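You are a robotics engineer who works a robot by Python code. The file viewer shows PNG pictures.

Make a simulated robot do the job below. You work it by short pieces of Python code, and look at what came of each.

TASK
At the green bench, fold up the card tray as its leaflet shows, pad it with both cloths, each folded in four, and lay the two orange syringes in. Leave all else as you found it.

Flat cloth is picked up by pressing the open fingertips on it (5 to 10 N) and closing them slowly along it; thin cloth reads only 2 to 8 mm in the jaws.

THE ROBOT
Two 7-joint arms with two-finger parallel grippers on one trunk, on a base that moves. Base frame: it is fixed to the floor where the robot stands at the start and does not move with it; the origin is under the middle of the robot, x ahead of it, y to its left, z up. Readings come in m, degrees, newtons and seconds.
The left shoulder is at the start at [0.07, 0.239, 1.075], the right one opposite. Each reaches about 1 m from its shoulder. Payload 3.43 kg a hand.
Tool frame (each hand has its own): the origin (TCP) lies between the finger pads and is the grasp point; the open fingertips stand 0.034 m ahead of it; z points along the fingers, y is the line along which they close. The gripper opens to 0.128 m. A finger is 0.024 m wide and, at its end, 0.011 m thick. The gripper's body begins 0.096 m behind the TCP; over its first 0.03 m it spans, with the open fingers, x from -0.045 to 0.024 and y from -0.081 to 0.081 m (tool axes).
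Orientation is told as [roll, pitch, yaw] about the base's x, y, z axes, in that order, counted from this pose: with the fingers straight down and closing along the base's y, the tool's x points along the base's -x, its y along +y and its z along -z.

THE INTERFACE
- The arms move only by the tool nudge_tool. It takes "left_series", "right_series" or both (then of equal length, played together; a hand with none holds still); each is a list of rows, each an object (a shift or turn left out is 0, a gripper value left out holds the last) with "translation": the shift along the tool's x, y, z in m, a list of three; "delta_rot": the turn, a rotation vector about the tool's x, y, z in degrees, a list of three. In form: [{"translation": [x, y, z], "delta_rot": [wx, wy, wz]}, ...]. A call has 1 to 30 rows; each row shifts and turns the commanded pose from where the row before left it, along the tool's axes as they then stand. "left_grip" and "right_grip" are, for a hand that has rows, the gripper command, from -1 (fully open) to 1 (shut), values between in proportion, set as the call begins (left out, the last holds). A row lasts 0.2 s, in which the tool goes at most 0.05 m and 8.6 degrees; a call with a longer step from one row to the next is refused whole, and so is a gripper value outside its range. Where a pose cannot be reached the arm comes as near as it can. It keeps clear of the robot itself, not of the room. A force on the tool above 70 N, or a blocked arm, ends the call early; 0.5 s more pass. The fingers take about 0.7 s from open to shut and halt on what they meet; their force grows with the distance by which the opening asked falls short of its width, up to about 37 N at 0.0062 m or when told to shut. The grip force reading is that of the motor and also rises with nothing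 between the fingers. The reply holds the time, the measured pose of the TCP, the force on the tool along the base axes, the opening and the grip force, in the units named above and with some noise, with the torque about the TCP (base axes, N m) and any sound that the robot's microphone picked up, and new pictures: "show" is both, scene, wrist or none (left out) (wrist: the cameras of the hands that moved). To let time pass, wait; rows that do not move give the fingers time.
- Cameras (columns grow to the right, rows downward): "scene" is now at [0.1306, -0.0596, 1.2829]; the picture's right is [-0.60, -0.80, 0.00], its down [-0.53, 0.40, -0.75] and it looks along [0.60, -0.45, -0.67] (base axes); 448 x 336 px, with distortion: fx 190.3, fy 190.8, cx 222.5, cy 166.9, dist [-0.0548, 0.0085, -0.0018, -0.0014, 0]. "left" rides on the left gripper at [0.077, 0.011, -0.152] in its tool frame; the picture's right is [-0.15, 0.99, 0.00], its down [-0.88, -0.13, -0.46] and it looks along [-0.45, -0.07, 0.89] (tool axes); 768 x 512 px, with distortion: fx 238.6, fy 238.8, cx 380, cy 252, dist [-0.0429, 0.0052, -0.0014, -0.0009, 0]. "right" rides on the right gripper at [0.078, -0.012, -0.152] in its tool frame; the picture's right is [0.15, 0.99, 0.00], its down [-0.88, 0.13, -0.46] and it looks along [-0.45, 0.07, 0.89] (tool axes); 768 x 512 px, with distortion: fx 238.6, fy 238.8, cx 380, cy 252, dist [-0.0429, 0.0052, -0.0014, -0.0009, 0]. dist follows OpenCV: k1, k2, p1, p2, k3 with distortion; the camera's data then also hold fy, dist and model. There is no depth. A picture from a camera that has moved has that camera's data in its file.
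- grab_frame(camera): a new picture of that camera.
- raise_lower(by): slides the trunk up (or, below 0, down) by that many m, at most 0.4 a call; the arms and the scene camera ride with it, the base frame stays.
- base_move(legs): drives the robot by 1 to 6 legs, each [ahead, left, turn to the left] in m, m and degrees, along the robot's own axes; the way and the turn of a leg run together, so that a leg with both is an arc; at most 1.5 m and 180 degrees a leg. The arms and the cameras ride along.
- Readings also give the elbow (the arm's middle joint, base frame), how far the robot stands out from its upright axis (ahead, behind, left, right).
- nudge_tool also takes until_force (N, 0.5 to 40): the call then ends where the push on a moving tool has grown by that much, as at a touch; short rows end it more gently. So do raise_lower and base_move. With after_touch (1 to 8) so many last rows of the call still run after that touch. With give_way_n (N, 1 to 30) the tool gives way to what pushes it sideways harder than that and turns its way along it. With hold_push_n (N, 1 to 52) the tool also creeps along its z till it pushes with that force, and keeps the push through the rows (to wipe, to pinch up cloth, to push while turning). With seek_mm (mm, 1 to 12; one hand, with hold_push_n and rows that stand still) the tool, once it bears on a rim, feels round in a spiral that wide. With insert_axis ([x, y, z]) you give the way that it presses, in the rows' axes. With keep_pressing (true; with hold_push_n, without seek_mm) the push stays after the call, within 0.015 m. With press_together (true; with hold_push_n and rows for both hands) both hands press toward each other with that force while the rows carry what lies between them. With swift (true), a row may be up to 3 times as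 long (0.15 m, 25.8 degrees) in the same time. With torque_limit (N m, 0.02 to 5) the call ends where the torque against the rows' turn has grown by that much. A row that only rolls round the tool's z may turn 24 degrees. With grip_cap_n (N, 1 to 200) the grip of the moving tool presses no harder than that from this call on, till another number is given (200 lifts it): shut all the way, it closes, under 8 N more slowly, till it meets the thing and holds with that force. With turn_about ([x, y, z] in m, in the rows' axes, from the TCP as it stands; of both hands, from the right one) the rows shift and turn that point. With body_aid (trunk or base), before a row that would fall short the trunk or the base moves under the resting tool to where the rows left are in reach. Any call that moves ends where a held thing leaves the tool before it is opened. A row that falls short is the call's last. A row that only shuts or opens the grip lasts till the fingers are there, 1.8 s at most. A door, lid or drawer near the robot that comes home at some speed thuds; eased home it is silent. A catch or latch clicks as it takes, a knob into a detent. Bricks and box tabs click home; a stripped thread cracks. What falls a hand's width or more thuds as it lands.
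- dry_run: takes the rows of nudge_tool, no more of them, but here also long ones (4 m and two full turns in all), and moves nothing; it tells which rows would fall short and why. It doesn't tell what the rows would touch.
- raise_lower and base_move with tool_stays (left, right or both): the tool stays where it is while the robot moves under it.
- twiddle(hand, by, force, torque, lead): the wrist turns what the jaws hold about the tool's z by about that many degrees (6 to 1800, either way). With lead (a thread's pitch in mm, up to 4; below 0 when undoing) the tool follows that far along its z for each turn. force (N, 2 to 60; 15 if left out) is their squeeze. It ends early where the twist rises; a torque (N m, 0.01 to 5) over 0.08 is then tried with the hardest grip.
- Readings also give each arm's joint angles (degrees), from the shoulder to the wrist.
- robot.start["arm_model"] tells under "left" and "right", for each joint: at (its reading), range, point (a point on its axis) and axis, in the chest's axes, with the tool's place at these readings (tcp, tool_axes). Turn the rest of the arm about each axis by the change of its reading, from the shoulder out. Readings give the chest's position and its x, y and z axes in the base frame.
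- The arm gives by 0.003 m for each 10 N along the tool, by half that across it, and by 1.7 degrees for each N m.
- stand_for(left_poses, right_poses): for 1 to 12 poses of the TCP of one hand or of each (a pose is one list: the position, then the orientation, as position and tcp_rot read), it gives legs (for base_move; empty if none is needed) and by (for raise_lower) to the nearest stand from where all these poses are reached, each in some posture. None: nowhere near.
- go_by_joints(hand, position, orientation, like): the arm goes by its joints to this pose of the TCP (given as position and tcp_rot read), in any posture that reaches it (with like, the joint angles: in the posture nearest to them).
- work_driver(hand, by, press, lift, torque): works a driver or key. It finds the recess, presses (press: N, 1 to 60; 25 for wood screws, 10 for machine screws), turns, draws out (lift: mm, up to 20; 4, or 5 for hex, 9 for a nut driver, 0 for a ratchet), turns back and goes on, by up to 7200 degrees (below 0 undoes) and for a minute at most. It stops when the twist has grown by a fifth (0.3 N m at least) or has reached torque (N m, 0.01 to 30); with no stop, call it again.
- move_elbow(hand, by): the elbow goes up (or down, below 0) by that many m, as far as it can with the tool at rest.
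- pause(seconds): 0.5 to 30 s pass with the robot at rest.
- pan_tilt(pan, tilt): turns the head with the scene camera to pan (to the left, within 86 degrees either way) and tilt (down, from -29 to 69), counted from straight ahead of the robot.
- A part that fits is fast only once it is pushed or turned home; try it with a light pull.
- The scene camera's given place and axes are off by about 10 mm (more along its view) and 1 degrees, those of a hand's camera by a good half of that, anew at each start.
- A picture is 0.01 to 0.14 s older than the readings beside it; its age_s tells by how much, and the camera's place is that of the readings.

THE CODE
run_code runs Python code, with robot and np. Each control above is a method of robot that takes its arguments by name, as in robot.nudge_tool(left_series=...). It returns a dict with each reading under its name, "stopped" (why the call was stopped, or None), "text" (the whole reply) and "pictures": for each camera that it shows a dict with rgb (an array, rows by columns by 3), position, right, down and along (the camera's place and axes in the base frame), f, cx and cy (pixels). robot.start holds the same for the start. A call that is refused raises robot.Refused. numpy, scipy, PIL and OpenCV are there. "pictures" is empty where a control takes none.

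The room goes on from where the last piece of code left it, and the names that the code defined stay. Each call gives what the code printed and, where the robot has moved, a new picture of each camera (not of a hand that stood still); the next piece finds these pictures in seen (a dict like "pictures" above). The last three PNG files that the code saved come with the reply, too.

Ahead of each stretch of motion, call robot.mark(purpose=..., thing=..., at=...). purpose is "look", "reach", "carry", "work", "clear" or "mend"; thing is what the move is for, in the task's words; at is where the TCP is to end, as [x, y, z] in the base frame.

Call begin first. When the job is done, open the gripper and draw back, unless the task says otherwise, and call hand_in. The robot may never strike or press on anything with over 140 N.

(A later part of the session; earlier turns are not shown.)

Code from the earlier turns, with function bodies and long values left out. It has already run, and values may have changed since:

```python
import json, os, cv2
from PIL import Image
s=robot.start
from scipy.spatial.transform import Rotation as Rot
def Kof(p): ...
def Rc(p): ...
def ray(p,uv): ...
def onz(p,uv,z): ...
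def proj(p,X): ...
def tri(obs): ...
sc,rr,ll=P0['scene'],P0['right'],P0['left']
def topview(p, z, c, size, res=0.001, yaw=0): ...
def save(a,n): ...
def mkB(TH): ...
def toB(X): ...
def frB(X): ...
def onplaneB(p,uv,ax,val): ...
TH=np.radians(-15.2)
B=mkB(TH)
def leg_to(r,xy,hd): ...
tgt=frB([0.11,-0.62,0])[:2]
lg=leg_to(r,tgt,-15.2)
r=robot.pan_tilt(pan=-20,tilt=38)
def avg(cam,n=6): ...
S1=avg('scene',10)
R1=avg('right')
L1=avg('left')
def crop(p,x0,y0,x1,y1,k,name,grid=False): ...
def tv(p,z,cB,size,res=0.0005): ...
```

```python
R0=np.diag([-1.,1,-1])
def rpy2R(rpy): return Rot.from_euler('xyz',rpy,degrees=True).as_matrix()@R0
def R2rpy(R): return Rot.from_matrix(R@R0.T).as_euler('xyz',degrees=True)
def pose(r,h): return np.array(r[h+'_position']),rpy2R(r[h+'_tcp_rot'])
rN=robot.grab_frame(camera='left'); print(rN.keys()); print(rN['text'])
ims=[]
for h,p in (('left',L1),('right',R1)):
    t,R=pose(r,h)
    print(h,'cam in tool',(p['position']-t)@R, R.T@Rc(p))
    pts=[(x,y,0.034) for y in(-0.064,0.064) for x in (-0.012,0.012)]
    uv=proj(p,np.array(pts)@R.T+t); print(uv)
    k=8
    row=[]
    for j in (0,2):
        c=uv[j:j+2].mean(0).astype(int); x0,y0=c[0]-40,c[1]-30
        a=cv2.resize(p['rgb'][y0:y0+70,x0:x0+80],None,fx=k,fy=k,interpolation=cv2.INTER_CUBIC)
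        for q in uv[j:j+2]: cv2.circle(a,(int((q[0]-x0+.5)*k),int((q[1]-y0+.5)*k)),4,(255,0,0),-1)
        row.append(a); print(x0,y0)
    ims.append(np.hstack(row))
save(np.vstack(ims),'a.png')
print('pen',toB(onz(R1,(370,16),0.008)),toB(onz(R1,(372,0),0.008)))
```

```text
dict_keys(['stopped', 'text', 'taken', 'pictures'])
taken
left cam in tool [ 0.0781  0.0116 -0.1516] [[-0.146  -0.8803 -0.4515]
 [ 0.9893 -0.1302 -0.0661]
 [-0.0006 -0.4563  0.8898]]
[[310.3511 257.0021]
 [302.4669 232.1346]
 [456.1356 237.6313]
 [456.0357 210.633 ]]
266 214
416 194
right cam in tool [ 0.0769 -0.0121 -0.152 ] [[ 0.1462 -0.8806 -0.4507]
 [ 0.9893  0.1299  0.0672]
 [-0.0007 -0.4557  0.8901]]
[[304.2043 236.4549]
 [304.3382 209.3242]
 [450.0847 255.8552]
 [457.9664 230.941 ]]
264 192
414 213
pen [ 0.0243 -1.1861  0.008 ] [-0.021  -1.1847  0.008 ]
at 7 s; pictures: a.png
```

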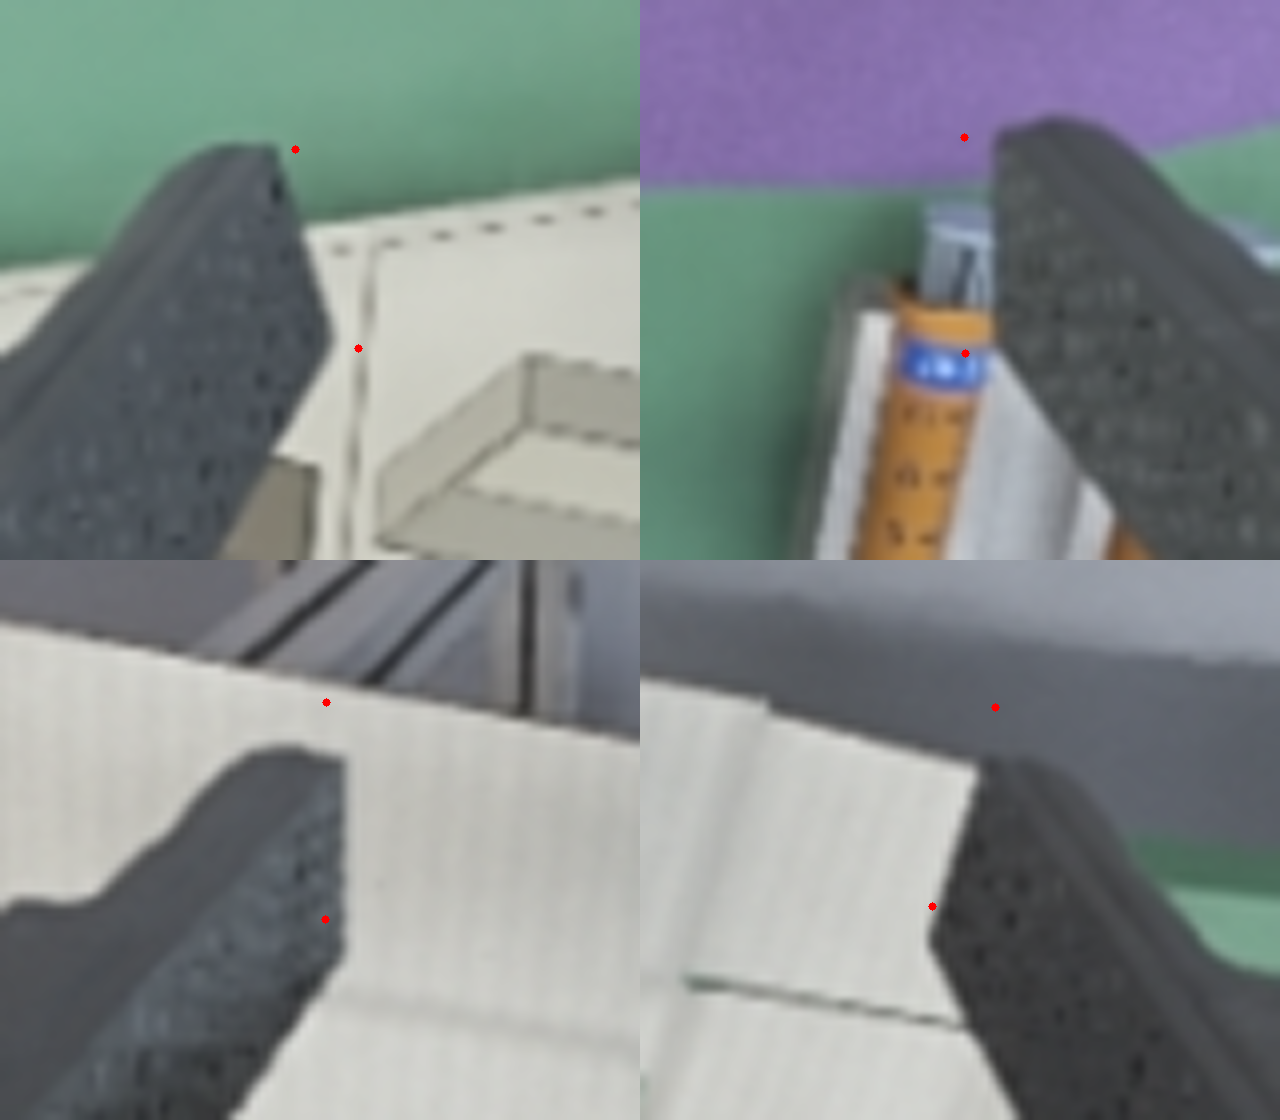

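```python
def zoom(p,x0,y0,x1,y1,k,name,pts=None,step=10,lines=None,gain=None):
    a=p['rgb'][y0:y1,x0:x1]
    if gain is not None: a=np.clip((a.astype(float)-gain[0])*255/(gain[1]-gain[0]),0,255).astype('u1')
    a=cv2.resize(a,None,fx=k,fy=k,interpolation=cv2.INTER_CUBIC).copy()
    T=lambda q:(int(round((q[0]-x0+.5)*k-.5)),int(round((q[1]-y0+.5)*k-.5)))
    for x in range((x0//step+1)*step,x1,step):
        X=T((x,0))[0]; cv2.line(a,(X,0),(X,8),(255,0,0),1)
        if x%(2*step)==0: cv2.putText(a,str(x),(X-14,22),0,0.45,(255,0,0),1)
    for y in range((y0//step+1)*step,y1,step):
        Y=T((0,y))[1]; cv2.line(a,(0,Y),(8,Y),(255,0,0),1)
        if y%(2*step)==0: cv2.putText(a,str(y),(10,Y+5),0,0.45,(255,0,0),1)
    if pts is not None:
        for q in pts: cv2.circle(a,T(q),3,(255,0,0),-1)
    if lines is not None:
        for L in lines:
            cv2.polylines(a,[np.array([T(q) for q in L],np.int32)],False,(255,0,0),1,cv2.LINE_AA)
    save(a,name)
zoom(L1,0,20,240,270,5,'a.png')
zoom(R1,170,185,500,345,4,'b.png')
zoom(S1,230,140,390,230,8,'c.png')
```

```text
at 7 s; pictures: a.png, b.png, c.png
```

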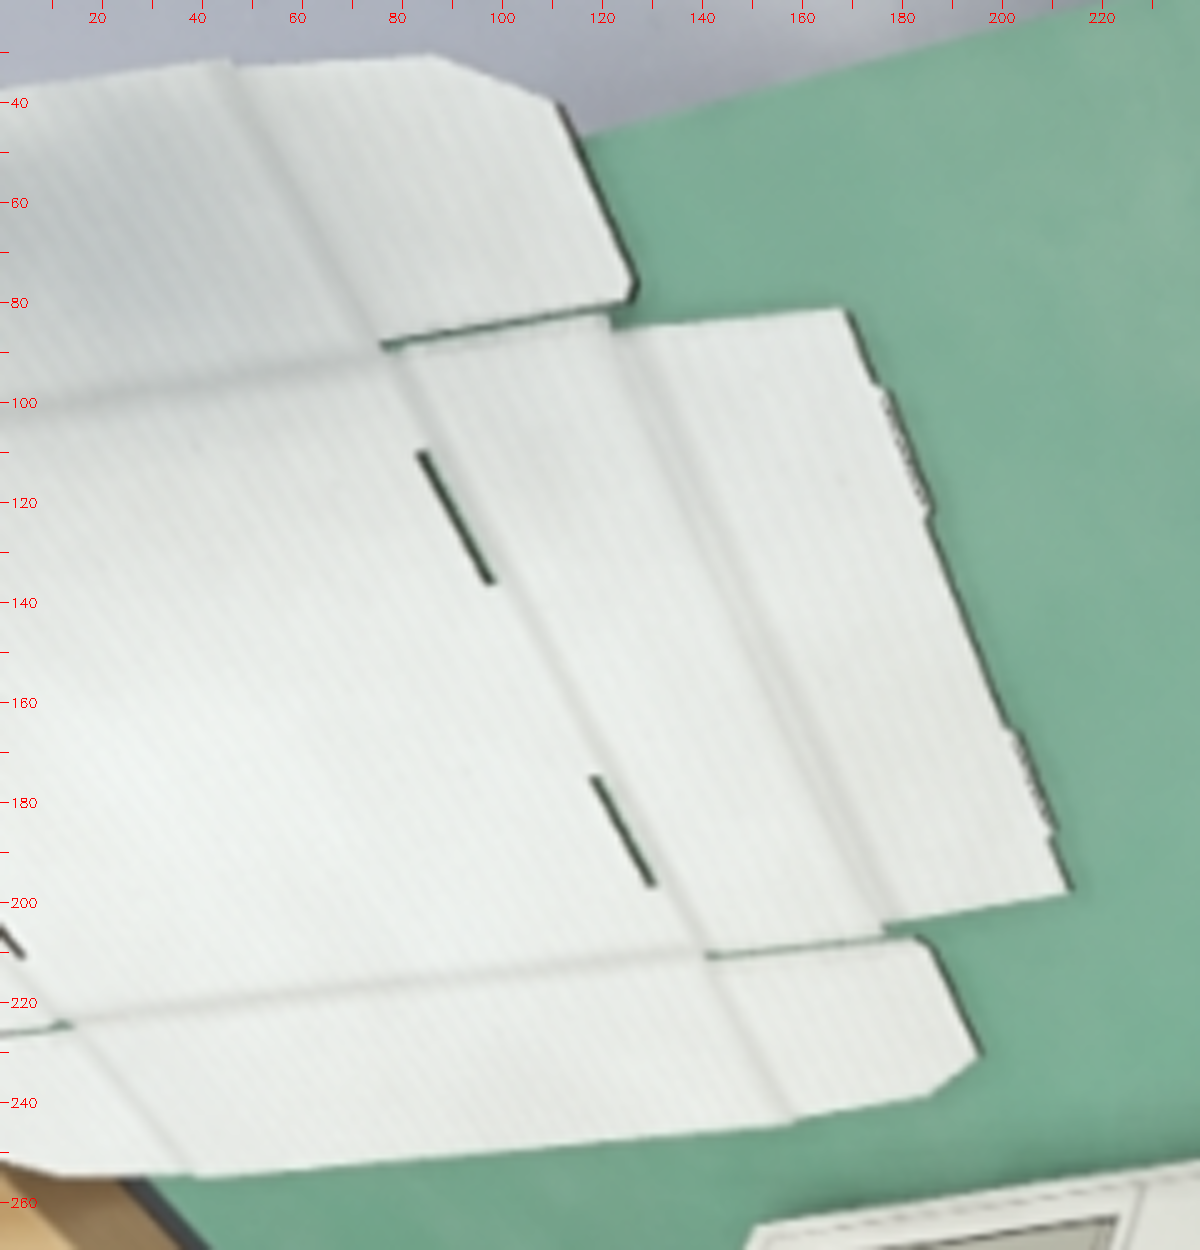

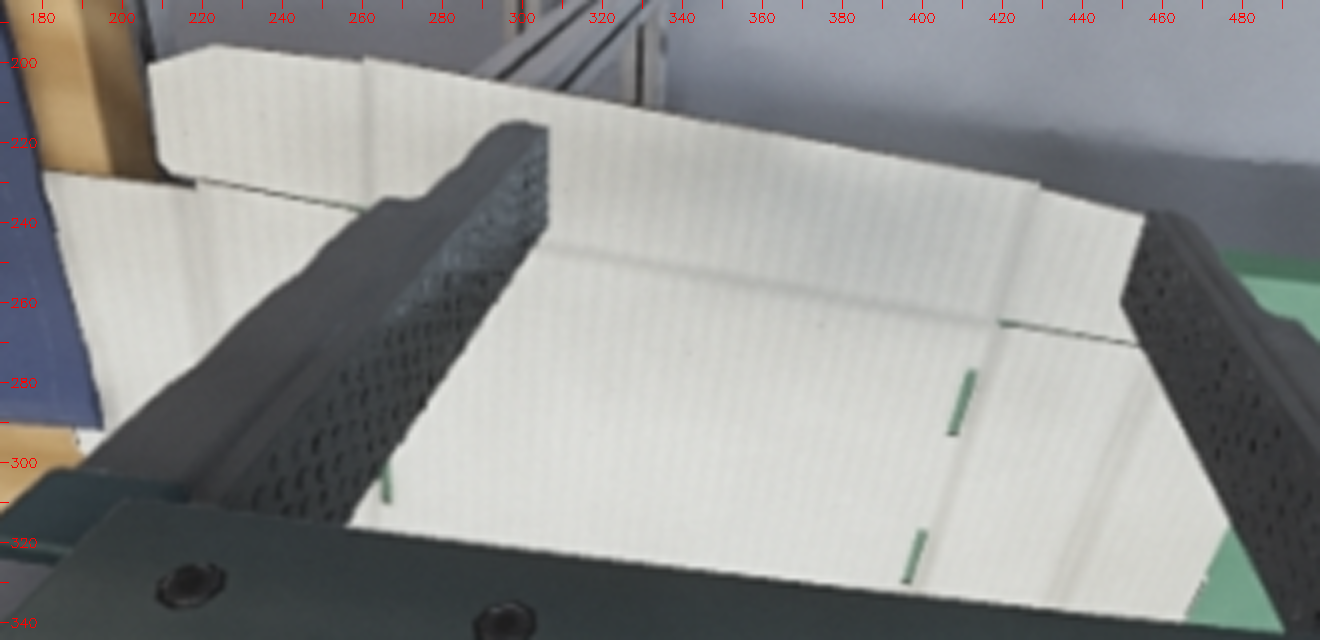

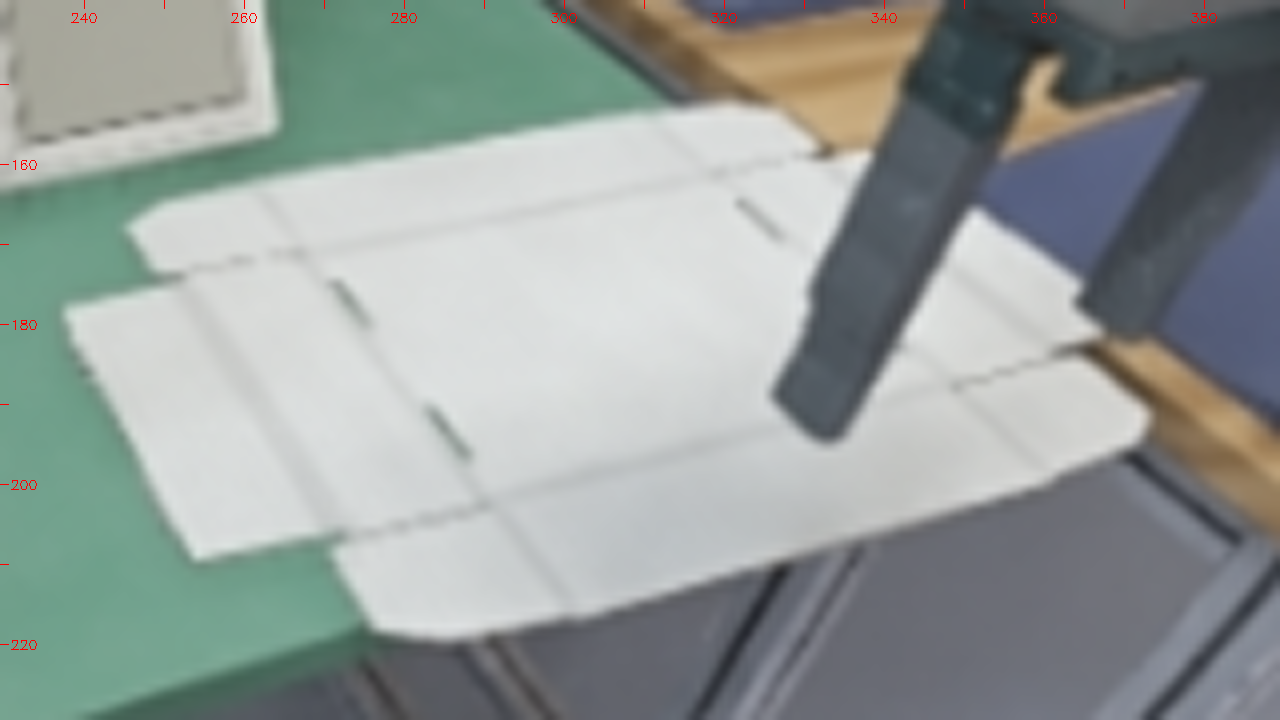

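```python
zoom(L1,340,0,768,330,3,'a.png',step=20)
zoom(R1,560,260,768,440,6,'b.png')
zoom(S1,0,140,200,300,6,'c.png')
```

```text
at 7 s; pictures: a.png, b.png, c.png
```

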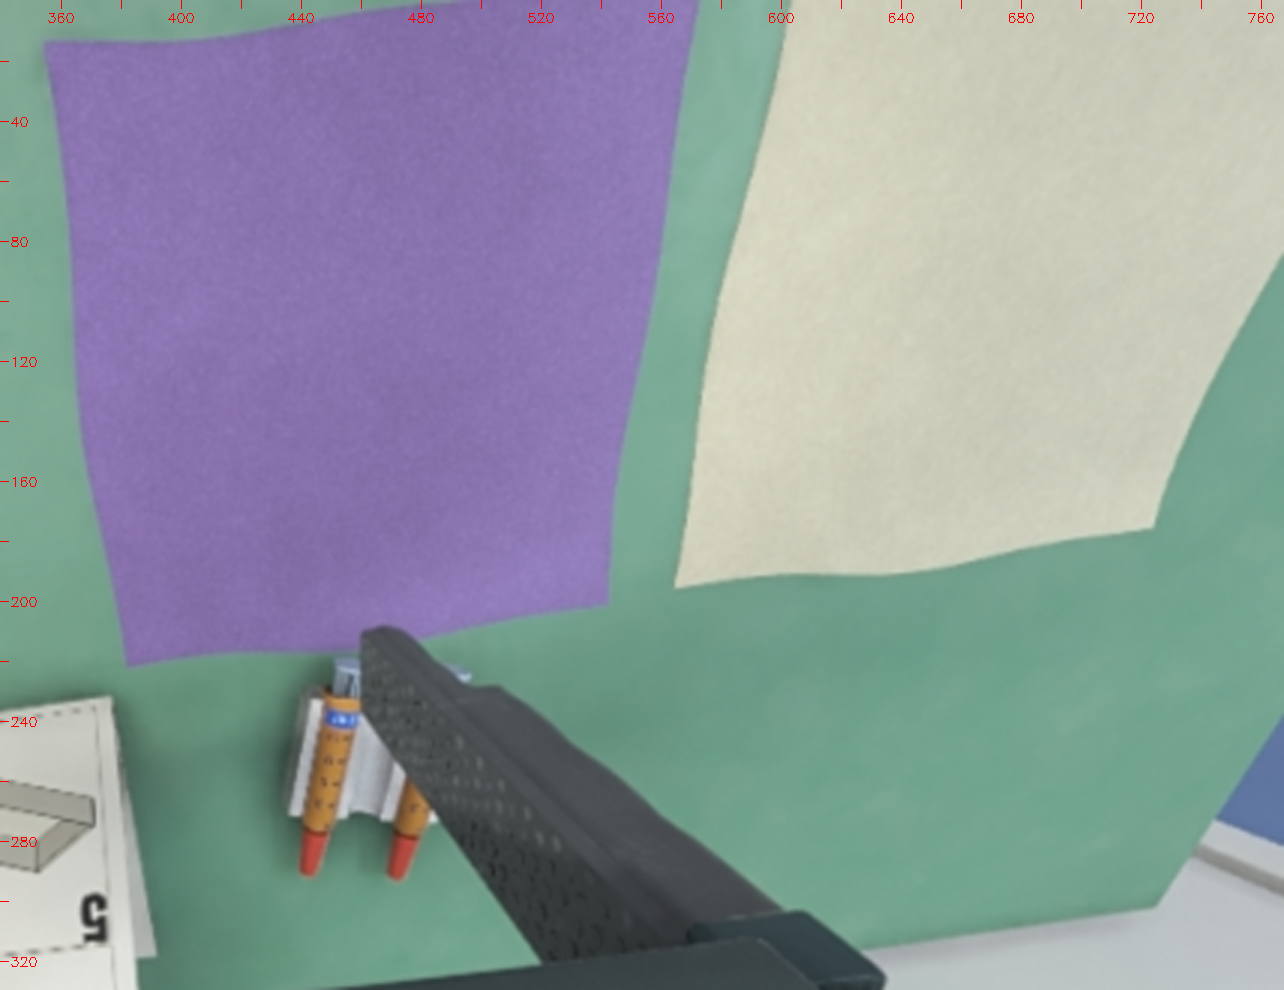

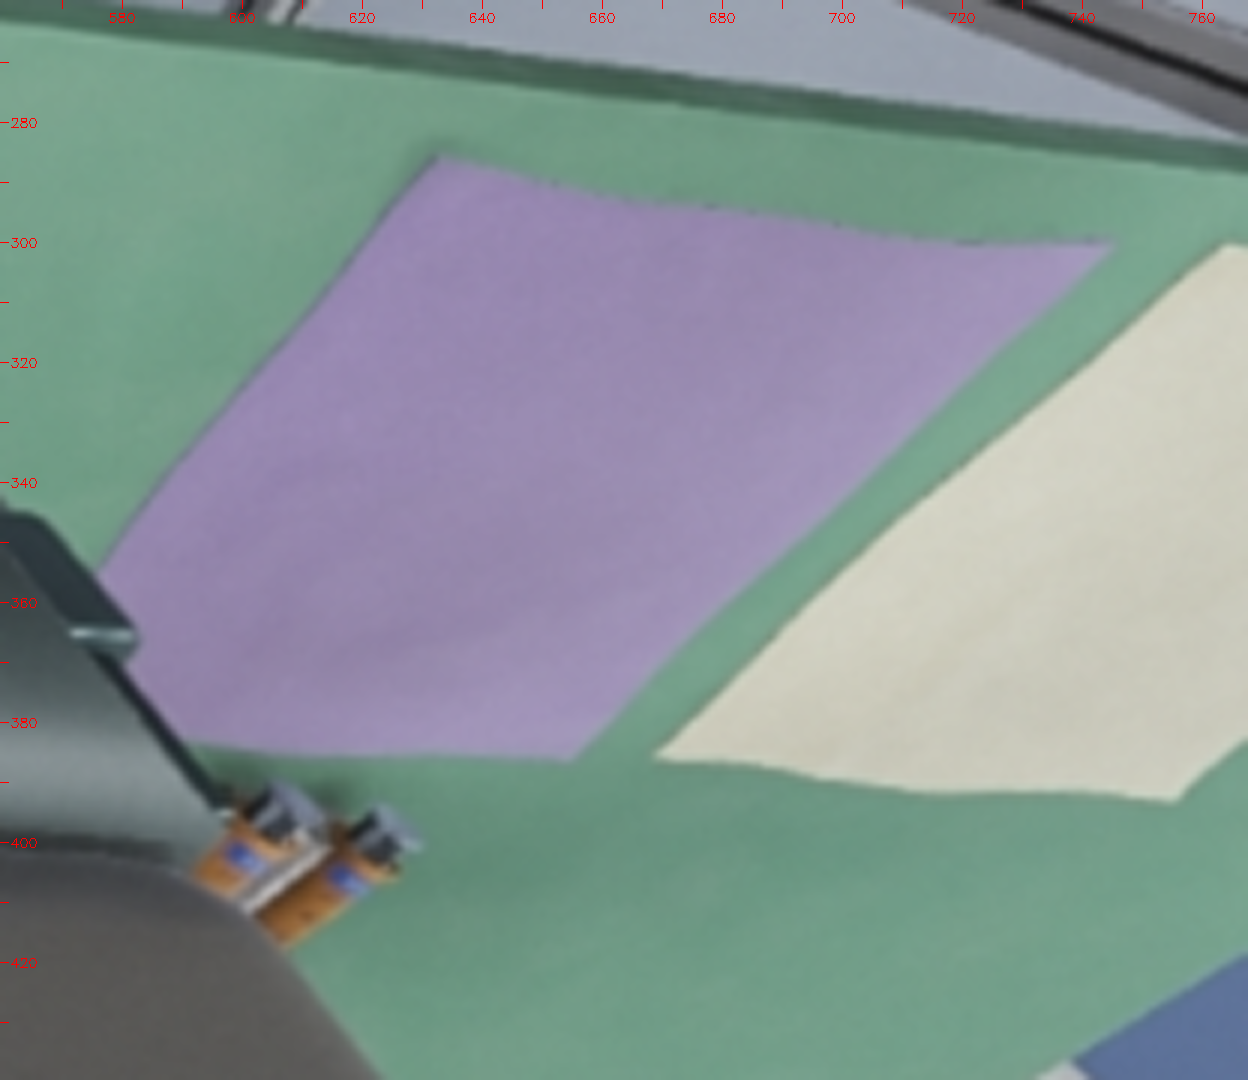

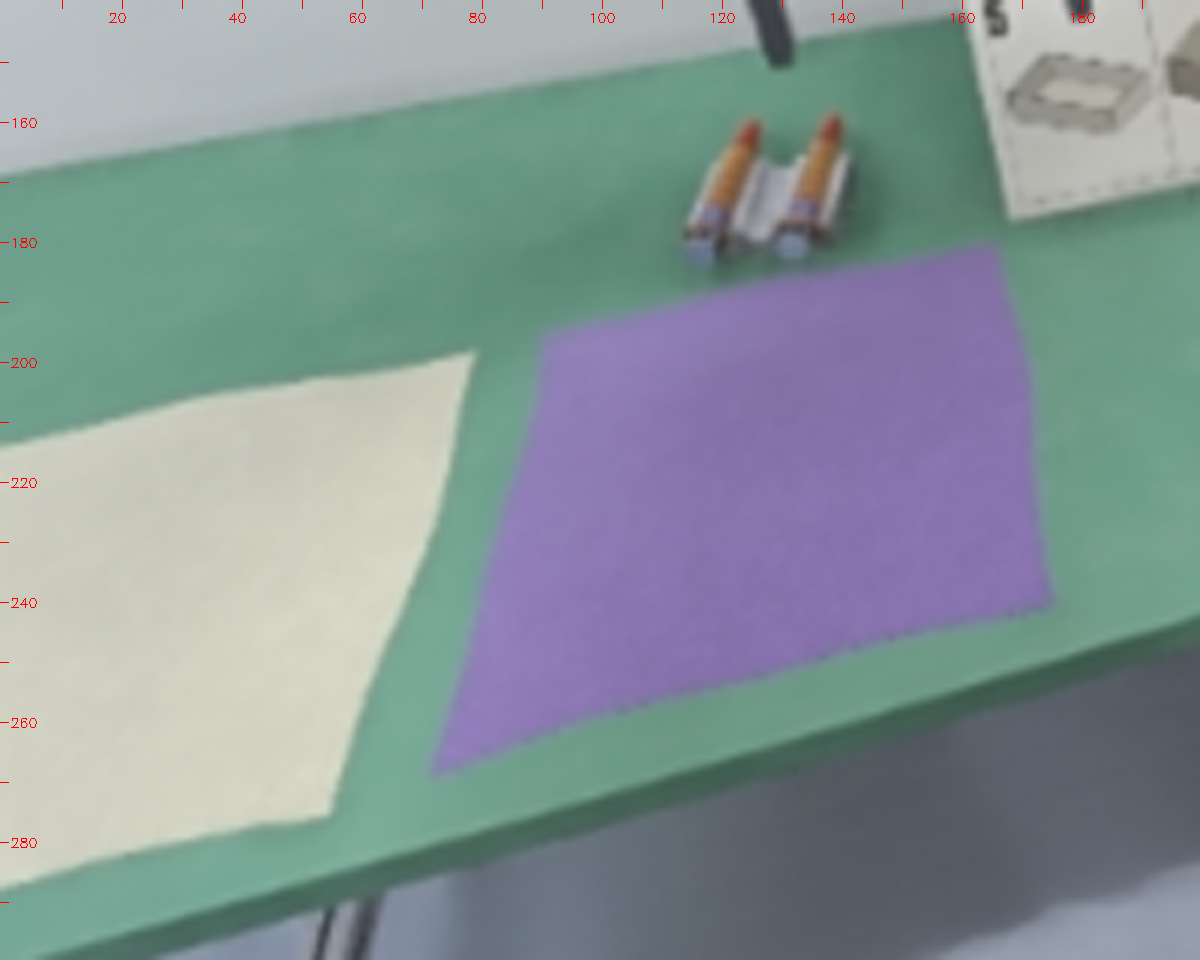

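```python
zoom(ll,0,50,340,330,4,'a.png',step=10)
zoom(rr,160,160,600,380,3,'b.png')
zoom(sc,130,100,350,225,6,'c.png')
```

```text
at 7 s; pictures: a.png, b.png, c.png
```

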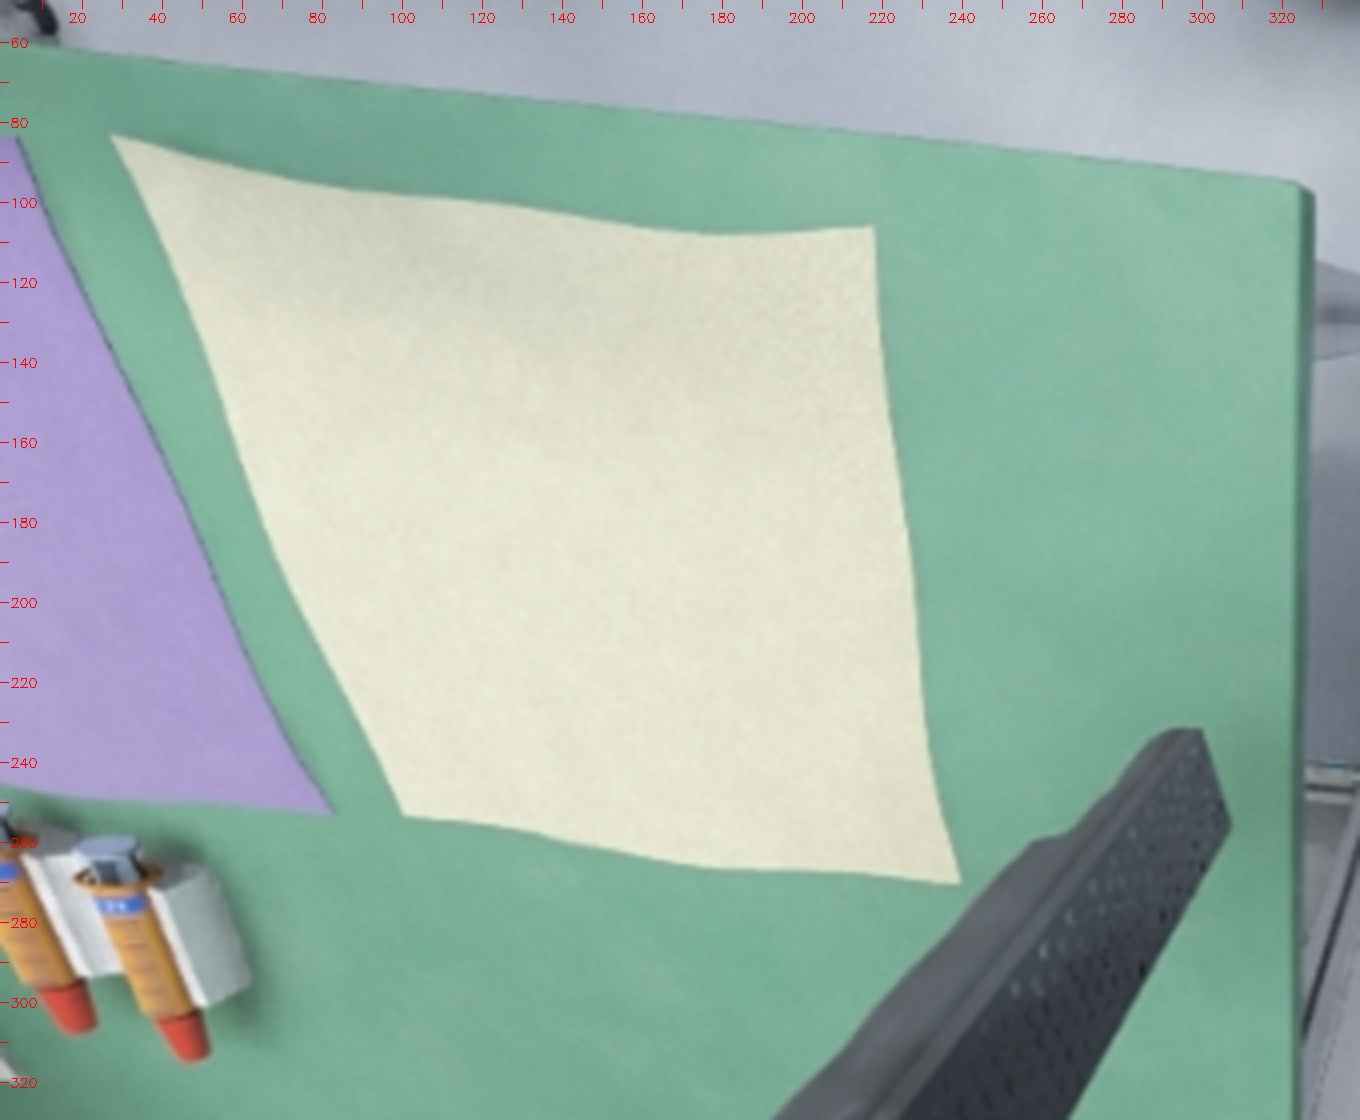

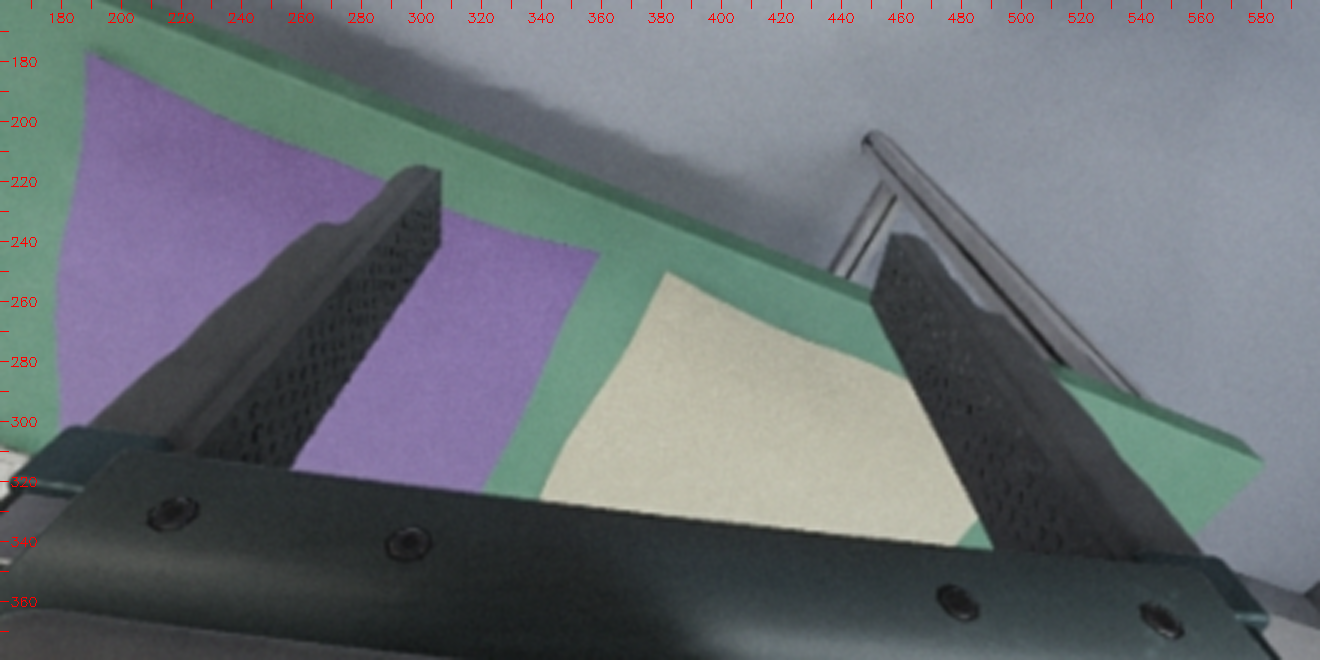

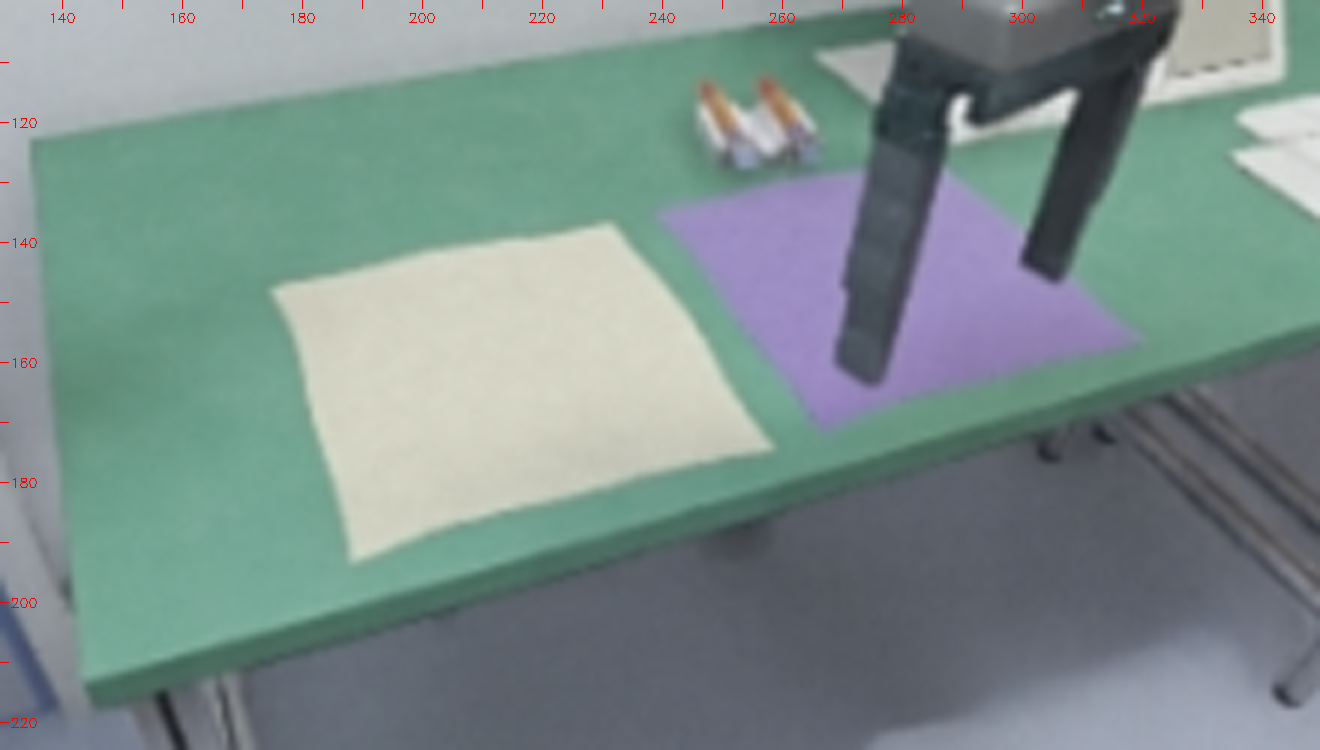

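```python
from scipy.optimize import least_squares
def zp(x0,y0,k): return lambda X,Y:(x0+(X+.5)/k-.5,y0+(Y+.5)/k-.5)
OBS=[]  # (cam, pic, id, uv)
def add(cam,p,f,d):
    for k,v in d.items(): OBS.append((cam,p,k,f(*v)))
add('left',L1,zp(0,20,5),dict(slotLN0=(422,451),slotLN1=(491,584),slotLF0=(594,776),slotLF1=(652,886),slotRF1=(22,958),cutLN=(382,346),cutLF=(706,957),cutRF=(72,1024),wallNL=(232,60),inLN=(845,308),inLF=(1070,892),earNLtip=(557,101),earFLtip=(979,1056),leafBR=(757,1225)))
add('right',R1,zp(170,185,4),dict(slotLN0=(971,370),slotLN1=(953,435),slotLF0=(923,531),slotLF1=(907,583),slotRF1=(388,503),cutLN=(1000,323),wallNL=(1040,183),wallNR=(363,57),earNRtip=(148,66)))
add('scene',S1,zp(230,140,8),dict(slotLN0=(470,459),slotLN1=(430,404),slotLF0=(371,328),slotLF1=(335,281),slotRF1=(738,199),inLN=(195,561),inLF=(62,310),earNLtip=(372,630),earFLtip=(125,226),earNRtip=(1154,412),leafBR=(278,131),wallNR=(1055,482)))
add('left',L1,zp(340,0,3),dict(pNR=(45,42),pFR=(126,666),pFL=(608,604),cFR=(674,588),cFL=(1154,527),leafBL=(111,696),benchFL=(1157,907),syrR=(308,872),syrL=(396,876)))
add('right',R1,zp(560,260,6),dict(pNR=(438,154),pNL=(1118,242),pFL=(574,759),cFR=(652,757),cFL=(1177,801),cNR=(1224,243)))
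add('scene',S1,zp(0,140,6),dict(pNR=(1055,603),pNL=(430,778),pFL=(543,332),pFR=(997,242),cFR=(477,350),cNR=(331,816),leafBL=(1010,220),syrR=(835,120),syrL=(752,124)))
add('left',ll,zp(0,50,4),dict(cNR=(110,134),cNL=(874,226),cFL=(961,884),cFR=(403,815),pFL=(335,815),pNL=(17,137),syrL=(193,1052),syrR=(80,1024)))
add('right',rr,zp(160,160,3),dict(pNR=(88,52),pNL=(600,254),cNR=(667,271)))
add('scene',sc,zp(130,100,6),dict(cFL=(271,290),cFR=(612,222),cNR=(776,449),cNL=(352,564),pFL=(657,214),pNL=(824,431),pNR=(1147,341),benchFL=(31,141),leafBR=(1285,78),inLF=(1230,155)))
OBS+=[('right',rr,'foot',(450,206)),('right',R1,'foot',(601,211))]
# tool-fixed
CAMT={'left':(np.array([0.0772,0.0114,-0.152]),None),'right':(np.array([0.0772,-0.0114,-0.152]),None)}
def toolpic(h,p,rr_):
    t,R=pose(rr_,h); q=dict(p); q['position']=(p['position']-t)@R; M=R.T@Rc(p); q['right'],q['down'],q['along']=M.T; return q
TP={'left':toolpic('left',ll,s),'right':toolpic('right',rr,s)}
print(TP['left']['position'],TP['right']['position'])
TIP={'left':[((.012,-.064,.034),(300.1,231.9)),((-.012,-.064,.034),(307.1,256.3)),((.012,.064,.034),(460.1,210.1)),((-.012,.064,.034),(460.1,236.6))],
'right':[((.012,-.064,.034),(306.8,216.5)),((-.012,-.064,.034),(306.8,241.3)),((.012,.064,.034),(455.8,238.1)),((-.012,.064,.034),(449.6,260))]}
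SCR={'left':[(182.5,376),(262,371),(482,351),(577,339)],'right':[(217.3,330.5),(295.7,340.7),(479,360.7),(547,366.7)]}
CAL={c:np.zeros(6) for c in('left','right','scene')}
def corr(p,c6):
    q=dict(p);R=Rc(p);q['position']=np.array(p['position'])+R@c6[:3];M=R@Rot.from_rotvec(c6[3:]).as_matrix();q['right'],q['down'],q['along']=M.T;return q
FLAT={}
def BA(extra=None):
    ids=sorted({o[2] for o in OBS}); 
    X0=[]
    for i in ids:
        ob=[(corr(o[1],CAL[o[0]]),o[3]) for o in OBS if o[2]==i]
        X0.append(tri(ob)[0] if len(ob)>1 else onz(*ob[0],0.805))
    x0=np.r_[CAL['left'],CAL['right'],CAL['scene'],[0.02,-0.09,0.03,0.06,1.0,0.0],np.ravel(X0)]
    def res(x,pr=False):
        C={'left':x[:6],'right':x[6:12],'scene':x[12:18]};xs,zs,y1,y2,wf,dz=x[18:24];X=x[24:].reshape(-1,3);out=[]
        cache={}
        for c,p,i,uv in OBS:
            if id(p) not in cache: cache[id(p)]=corr(p,C[c])
            e=proj(cache[id(p)],X[ids.index(i)])[0]-uv; out+=list(e/0.6)
            if pr and np.linalg.norm(e)>1.2: print(c,i,e)
        for h in('left','right'):
            q=corr(TP[h],C[h])
            for Xt,uv in TIP[h]:
                e=proj(q,np.array(Xt)*[wf,1,1]+[0,0,dz])[0]-uv; out+=list(e/0.6)
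                if pr: print(h,'tip',e)
            for y,uv in zip((-y2,-y1,y1,y2),SCR[h]):
                e=proj(q,(xs,y,zs))[0]-uv; out+=list(e/1.0)
                if pr: print(h,'screw',e)
            out+=list(C[h][:3]/0.005)+list(C[h][3:]/0.008)
        out+=list(C['scene'][:3]/0.01)+list(C['scene'][3:]/0.015)+[dz/0.001,(wf-1)/0.05]
        for i,(z,sg) in FLAT.items(): out.append((X[ids.index(i),2]-z)/sg)
        return np.array(out)
    so=least_squares(res,x0,loss='soft_l1',x_scale=0.01); x=so.x
    res(x,True)
    CAL.update({'left':x[:6],'right':x[6:12],'scene':x[12:18]})
    for c in CAL: print(c,CAL[c][:3]*1000,np.degrees(CAL[c][3:]))
    print(x[18:24])
    return dict(zip(ids,x[24:].reshape(-1,3)))
PT=BA()
for k,v in PT.items(): print(k,toB(v))
```

```text
[ 0.0779  0.0116 -0.1515] [ 0.0773 -0.0125 -0.152 ]
left tip [-0.4768 -0.2228]
left tip [ 0.2483 -0.323 ]
left tip [-0.3089  0.171 ]
left tip [-0.6319  0.0571]
left screw [-0.0657  0.6323]
left screw [0.0158 0.1178]
left screw [ 0.2121 -0.5114]
left screw [0.0832 0.0593]
right tip [0.2107 0.3623]
right tip [0.0185 0.0199]
right tip [ 0.8188 -0.2046]
right tip [-0.1304  0.5225]
right screw [-0.0303  0.3121]
right screw [0.1782 0.099 ]
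right screw [-0.1006 -0.3656]
right screw [-0.1847 -0.4208]
left [-0.9131 -1.1592  7.8565] [-0.3825  0.1864 -0.3657]
right [ 1.9603 -3.703  -5.0051] [ 0.234  -0.6378 -0.1133]
scene [-3.0235  4.4122  5.7344] [-0.016   0.1948 -1.2095]
[ 0.0229 -0.1029  0.0292  0.0531  0.9378 -0.0002]
benchFL [1.1074 0.0798 0.7957]
cFL [ 0.8214 -0.0747  0.7988]
cFR [ 0.8201 -0.3353  0.7977]
cNL [ 0.5586 -0.0701  0.7971]
cNR [ 0.5574 -0.3302  0.7981]
cutLF [ 0.727  -0.8942  0.914 ]
cutLN [ 0.5728 -1.0109  0.8003]
cutRF [ 0.7322 -1.2952  0.7865]
earFLtip [ 0.7907 -0.9429  0.8017]
earNLtip [ 0.5342 -0.9294  0.8001]
earNRtip [ 0.5113 -1.338   0.8029]
foot [0.5676 0.0309 0.0131]
inLF [ 0.7434 -0.8876  0.7995]
inLN [ 0.5873 -0.8791  0.7994]
leafBL [ 0.8369 -0.6405  0.8014]
leafBR [ 0.8404 -1.0603  0.8024]
pFL [ 0.8242 -0.3698  0.7976]
pFR [ 0.8219 -0.63    0.7984]
pNL [ 0.5624 -0.3653  0.7971]
pNR [ 0.5609 -0.6244  0.7996]
slotLF0 [ 0.6853 -1.0221  0.8003]
slotLF1 [ 0.7194 -1.0239  0.8003]
slotLN0 [ 0.5968 -1.0177  0.7997]
slotLN1 [ 0.6307 -1.0191  0.8004]
slotRF1 [ 0.7067 -1.2666  0.8007]
syrL [ 0.9691 -0.4864  0.8193]
syrR [ 0.9584 -0.5394  0.8189]
wallNL [ 0.512  -1.0084  0.7983]
wallNR [ 0.4991 -1.2613  0.7973]
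at 7 s; pictures: none, as the robot has not moved
```

```python
def C(cam,p): return corr(p,CAL[cam])
def shot(cam,n=4): return C(cam,avg(cam,n))
card=dict(c=np.array([0.6518,-1.1422]),a=-2.95); ZT=0.797; ZC=0.800
def cR(): 
    a=np.radians(card['a']); return np.array([[np.cos(a),-np.sin(a),0],[np.sin(a),np.cos(a),0],[0,0,1]])
def c2w(X): return frB(np.array(X,float)@cR().T+[card['c'][0],card['c'][1],ZT])   # card frame: z above bench
def w2c(X): return (toB(X)-[card['c'][0],card['c'][1],ZT])@cR()
def cview(p,z=0.003,c=(0,0),size=(0.6,0.36),res=0.0005,grid=0.02):
    a=topview(p,ZT+z,c2w([c[0],c[1],0])[:2],size,res,np.degrees(TH)+card['a']).copy()
    h,w=a.shape[:2]
    for i in range(-30,31):
        X=int(round(w/2-(i*grid-c[1])/res)); Y=int(round(h/2-(i*grid-c[0])/res))
        if 0<=X<w: cv2.line(a,(X,0),(X,8),(255,0,0),1); cv2.putText(a,str(int(round(i*grid*1000))),(X-14,22),0,0.4,(255,0,0),1)
        if 0<=Y<h: cv2.line(a,(0,Y),(8,Y),(255,0,0),1); cv2.putText(a,str(int(round(i*grid*1000))),(10,Y+4),0,0.4,(255,0,0),1)
    return a
save(cview(C('left',L1),c=(0,0.1),size=(0.4,0.34),res=0.0003),'a.png')
f=zp(0,20,5)
for k,v in dict(cutLN=(382,346),cutLF=(706,957),cutRF=(72,1024),wallNL=(232,60),wallFL=(792,1123),inLN=(845,308),inLF=(1070,892),earNLtip=(557,101),earNLch=(435,55),earNLb=(628,298),earFLtip=(979,1056),outN=(610,313),outN2=(612,331),outF=(884,935),outF2=(882,924),tabN0=(885,386),tabN1=(932,512),tabF0=(1014,730),tabF1=(1055,833),crN=(200,377),crF=(400,987),crL=(545,665),cr2=(730,585),cr3=(745,585),slotN0=(422,451),slotF1=(652,886)).items():
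    print(k,(w2c(onz(C('left',L1),f(*v),ZC))*1000).round(1))
print('edge',toB(onz(C('left',L1),f(585,134),ZT)),toB(onz(C('left',L1),f(1080,8),ZT)),'right end',toB(onz(C('left',L1),f(125,1185),ZT)))
```

```text
cutLN [-85.8 126.8   3. ]
cutLF [ 86.1 126.2   3. ]
cutRF [  85.4 -124.6    3. ]
wallNL [-145.7  128.2    3. ]
wallFL [146.8 124.4   3. ]
inLN [-77.8 259.9   3. ]
inLF [ 78.3 259.4   3. ]
earNLtip [-128.4  206.3    3. ]
earNLch [-140.6  180.5    3. ]
earNLb [-87.4 201.9   3. ]
earFLtip [129.1 204.6   3. ]
outN [-84.8 195.1   3. ]
outN2 [-81.  193.4   3. ]
outF [ 85.4 191.4   3. ]
outF2 [ 81.8 192.5   3. ]
tabN0 [-59.6 262.7   3. ]
tabN1 [-29.2 262.5   3. ]
tabF0 [ 29.3 261.9   3. ]
tabF1 [ 60.  262.1   3. ]
crN [-85.4  69.8   3. ]
crF [84.8  9.3  3. ]
crL [ -4.8 124.8   3. ]
cr2 [-18.5 194.1   3. ]
cr3 [-17.9 198.7   3. ]
slotN0 [-61.4 122.1   3. ]
slotF1 [ 61.8 120.9   3. ]
edge [ 0.5403 -0.929   0.797 ] [ 0.5396 -0.792   0.797 ] right end [ 0.7914 -1.313   0.797 ]
at 7 s; pictures: a.png
```

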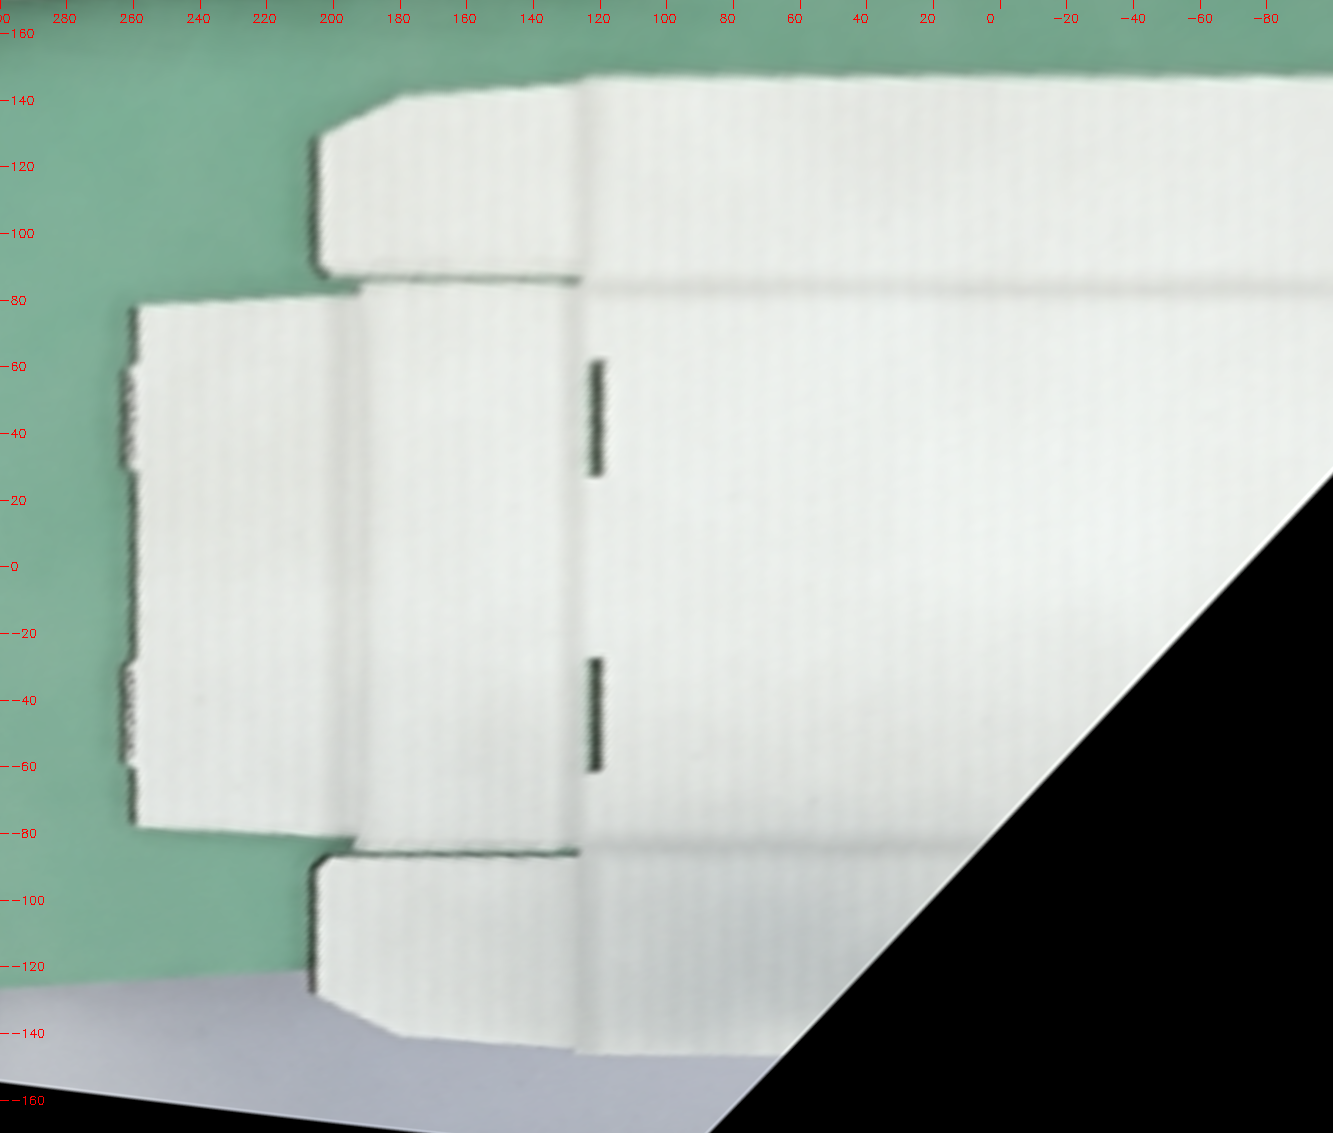

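```python
from scipy.spatial.transform import Slerp
ST={'r':r}; CMD={}
def sync(h): CMD[h]=pose(ST['r'],h)
def RB(yaw=0,tu=0,tv=0):
    """tool orientation: yaw in bench frame; tu: body leans toward +u (deg); tv: body leans toward +v"""
    lean=Rot.from_rotvec(np.radians([-tv,tu,0])).as_matrix()
    return B@lean@Rot.from_euler('z',yaw,degrees=True).as_matrix()@R0
def RC(yaw=0,tx=0,ty=0):
    lean=Rot.from_rotvec(np.radians([-ty,tx,0])).as_matrix()
    return B@cR()@lean@Rot.from_euler('z',yaw,degrees=True).as_matrix()@R0
def tip(P,R,off=(0,0,0.034)): return (np.array(P)-R@np.array(off),R)
def dense(p0,wps,v,w):
    P=[p0]+list(wps); ps=[p0[0]];qs=[p0[1]];cs=[0]
    for a,b in zip(P[:-1],P[1:]):
        rv=Rot.from_matrix(a[1].T@b[1]).as_rotvec(); vv=b[2] if len(b)>2 else v
        c=max(np.linalg.norm(b[0]-a[0])/vv,np.degrees(np.linalg.norm(rv))/w,1e-4)
        ps.append(b[0]);qs.append(b[1]);cs.append(cs[-1]+c)
    return np.array(ps),Rot.from_matrix(np.array(qs)),np.array(cs)
def sample(p0,wps,v=0.04,w=7.0,n=None,ease=True,blend=0.6):
    ps,qs,cs=dense(p0,wps,v,w); T=cs[-1]
    n0=max(1,int(np.ceil(T+(1.0 if ease else 0)-1e-6)))
    n=n0 if n is None else n
    wt=np.ones(n)
    if ease and n>2: wt[0]=wt[-1]=0.5
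    ss=np.cumsum(wt)/wt.sum()*T; sl=Slerp(cs,qs); out=[]
    for s_ in ss:
        s_=min(s_,T); hw=min(blend,s_,T-s_); g=np.clip(s_+np.linspace(-hw,hw,9),0,T)
        out.append((np.array([np.interp(g,cs,ps[:,k]).mean() for k in range(3)]),sl(g).mean().as_matrix()))
    return out
def torows(p0,poses):
    rows=[];a=p0
    for b in poses:
        rows.append({'translation':[float(x) for x in a[1].T@(b[0]-a[0])],'delta_rot':[float(x) for x in Rot.from_matrix(a[1].T@b[1]).as_rotvec(degrees=True)]});a=b
    return rows
def plan(L=None,R=None,v=0.04,w=7.0,ease=True,blend=0.6,nmin=0,still=0):
    W={h:x for h,x in(('left',L),('right',R)) if x is not None}
    n=max([len(sample(CMD[h],x,v,w,None,ease,blend)) for h,x in W.items()]+[nmin])
    out={h:sample(CMD[h],x,v,w,n,ease,blend) for h,x in W.items()}
    return {h:x+[x[-1]]*still for h,x in out.items()}
def g(width): return float(np.clip(1-2*width/0.128,-1,1))
def brief(r,hs=('left','right')):
    for h in hs:
        t,R=pose(r,h); tp=t+R[:,2]*0.034
        e=(t-CMD[h][0])@B*1000 if h in CMD else None
        print(h,'tipB',toB(tp).round(4),'tipC',(w2c(tp)*1000).round(1),'rpyB',R2rpy(B.T@R).round(1),'F',toB(r[h+'_ft_force']).round(1),'w',r[h+'_grip_width'],r[h+'_finger_force'],'err',e.round(1),'q',np.round(r[h+'_joint angles']).astype(int))
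    extra=[l for l in r['text'].split('\n') if not any(l.startswith(k) for k in('left_','right_','trunk tr','robot x','stands out','chest','head pan'))]
    print(' | '.join(extra),'| stopped:',r['stopped'])
def dry(L=None,R=None,**kw):
    P=plan(L,R,**kw); a={h+'_series':torows(CMD[h],x) for h,x in P.items()}
    print(len(list(P.values())[0]),'rows:',robot.dry_run(**a)['text'])
def go(L=None,R=None,lg=None,rg=None,v=0.04,w=7.0,ease=True,blend=0.6,nmin=0,still=0,quiet=False,**kw):
    P=plan(L,R,v,w,ease,blend,nmin,still); a={h+'_series':torows(CMD[h],x) for h,x in P.items()}
    if lg is not None: a['left_grip']=g(lg)
    if rg is not None: a['right_grip']=g(rg)
    r=robot.nudge_tool(**a,**kw); ST['r']=r
    for h,x in P.items(): CMD[h]=x[-1]
    if not quiet: brief(r,tuple(P))
    if r['stopped'] or 'hold_push_n' in kw or 'give_way_n' in kw:
        for h in P: sync(h)
    return r
def mark(p,t,X): robot.mark(purpose=p,thing=t,at=[float(x) for x in (X[0] if isinstance(X,tuple) else X)])
def drive(u,v,hd=None,**kw):
    r=robot.base_move(legs=[leg_to(ST['r'],frB([u,v,0])[:2],np.degrees(TH) if hd is None else hd)],**kw); ST['r']=r
    sync('left');sync('right'); print('base',toB(list(r['robot x, y, heading'][:2])+[0]),r['robot x, y, heading'][2]); brief(r); return r
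mark('reach','card tray',c2w([0,-0.07,0.037]))
r=drive(0.15,-0.80)
r=robot.pan_tilt(pan=-12,tilt=48); ST['r']=r
```

```text
base [ 0.1503 -0.8036  0.    ] -15.1
left tipB [ 0.809  -0.8138  0.9891] tipC [140.1 336.  192.1] rpyB [-0.   0.3 -0.1] F [-0.6  0.4  0.4] w 0.1281 0.1 err [0. 0. 0.] q [108   9 -91  71 107 -97  63]
right tipB [ 0.5196 -1.2788  0.9474] tipC [-125.  -143.2  150.4] rpyB [0.  0.1 0. ] F [-0.4 -0.3  0. ] w 0.1281 0.1 err [0. 0. 0.] q [  12  106    2  128  -69   91 -144]
time_s: 9.6 | stopped: None
at 11 s; pictures: scene, right, left
```

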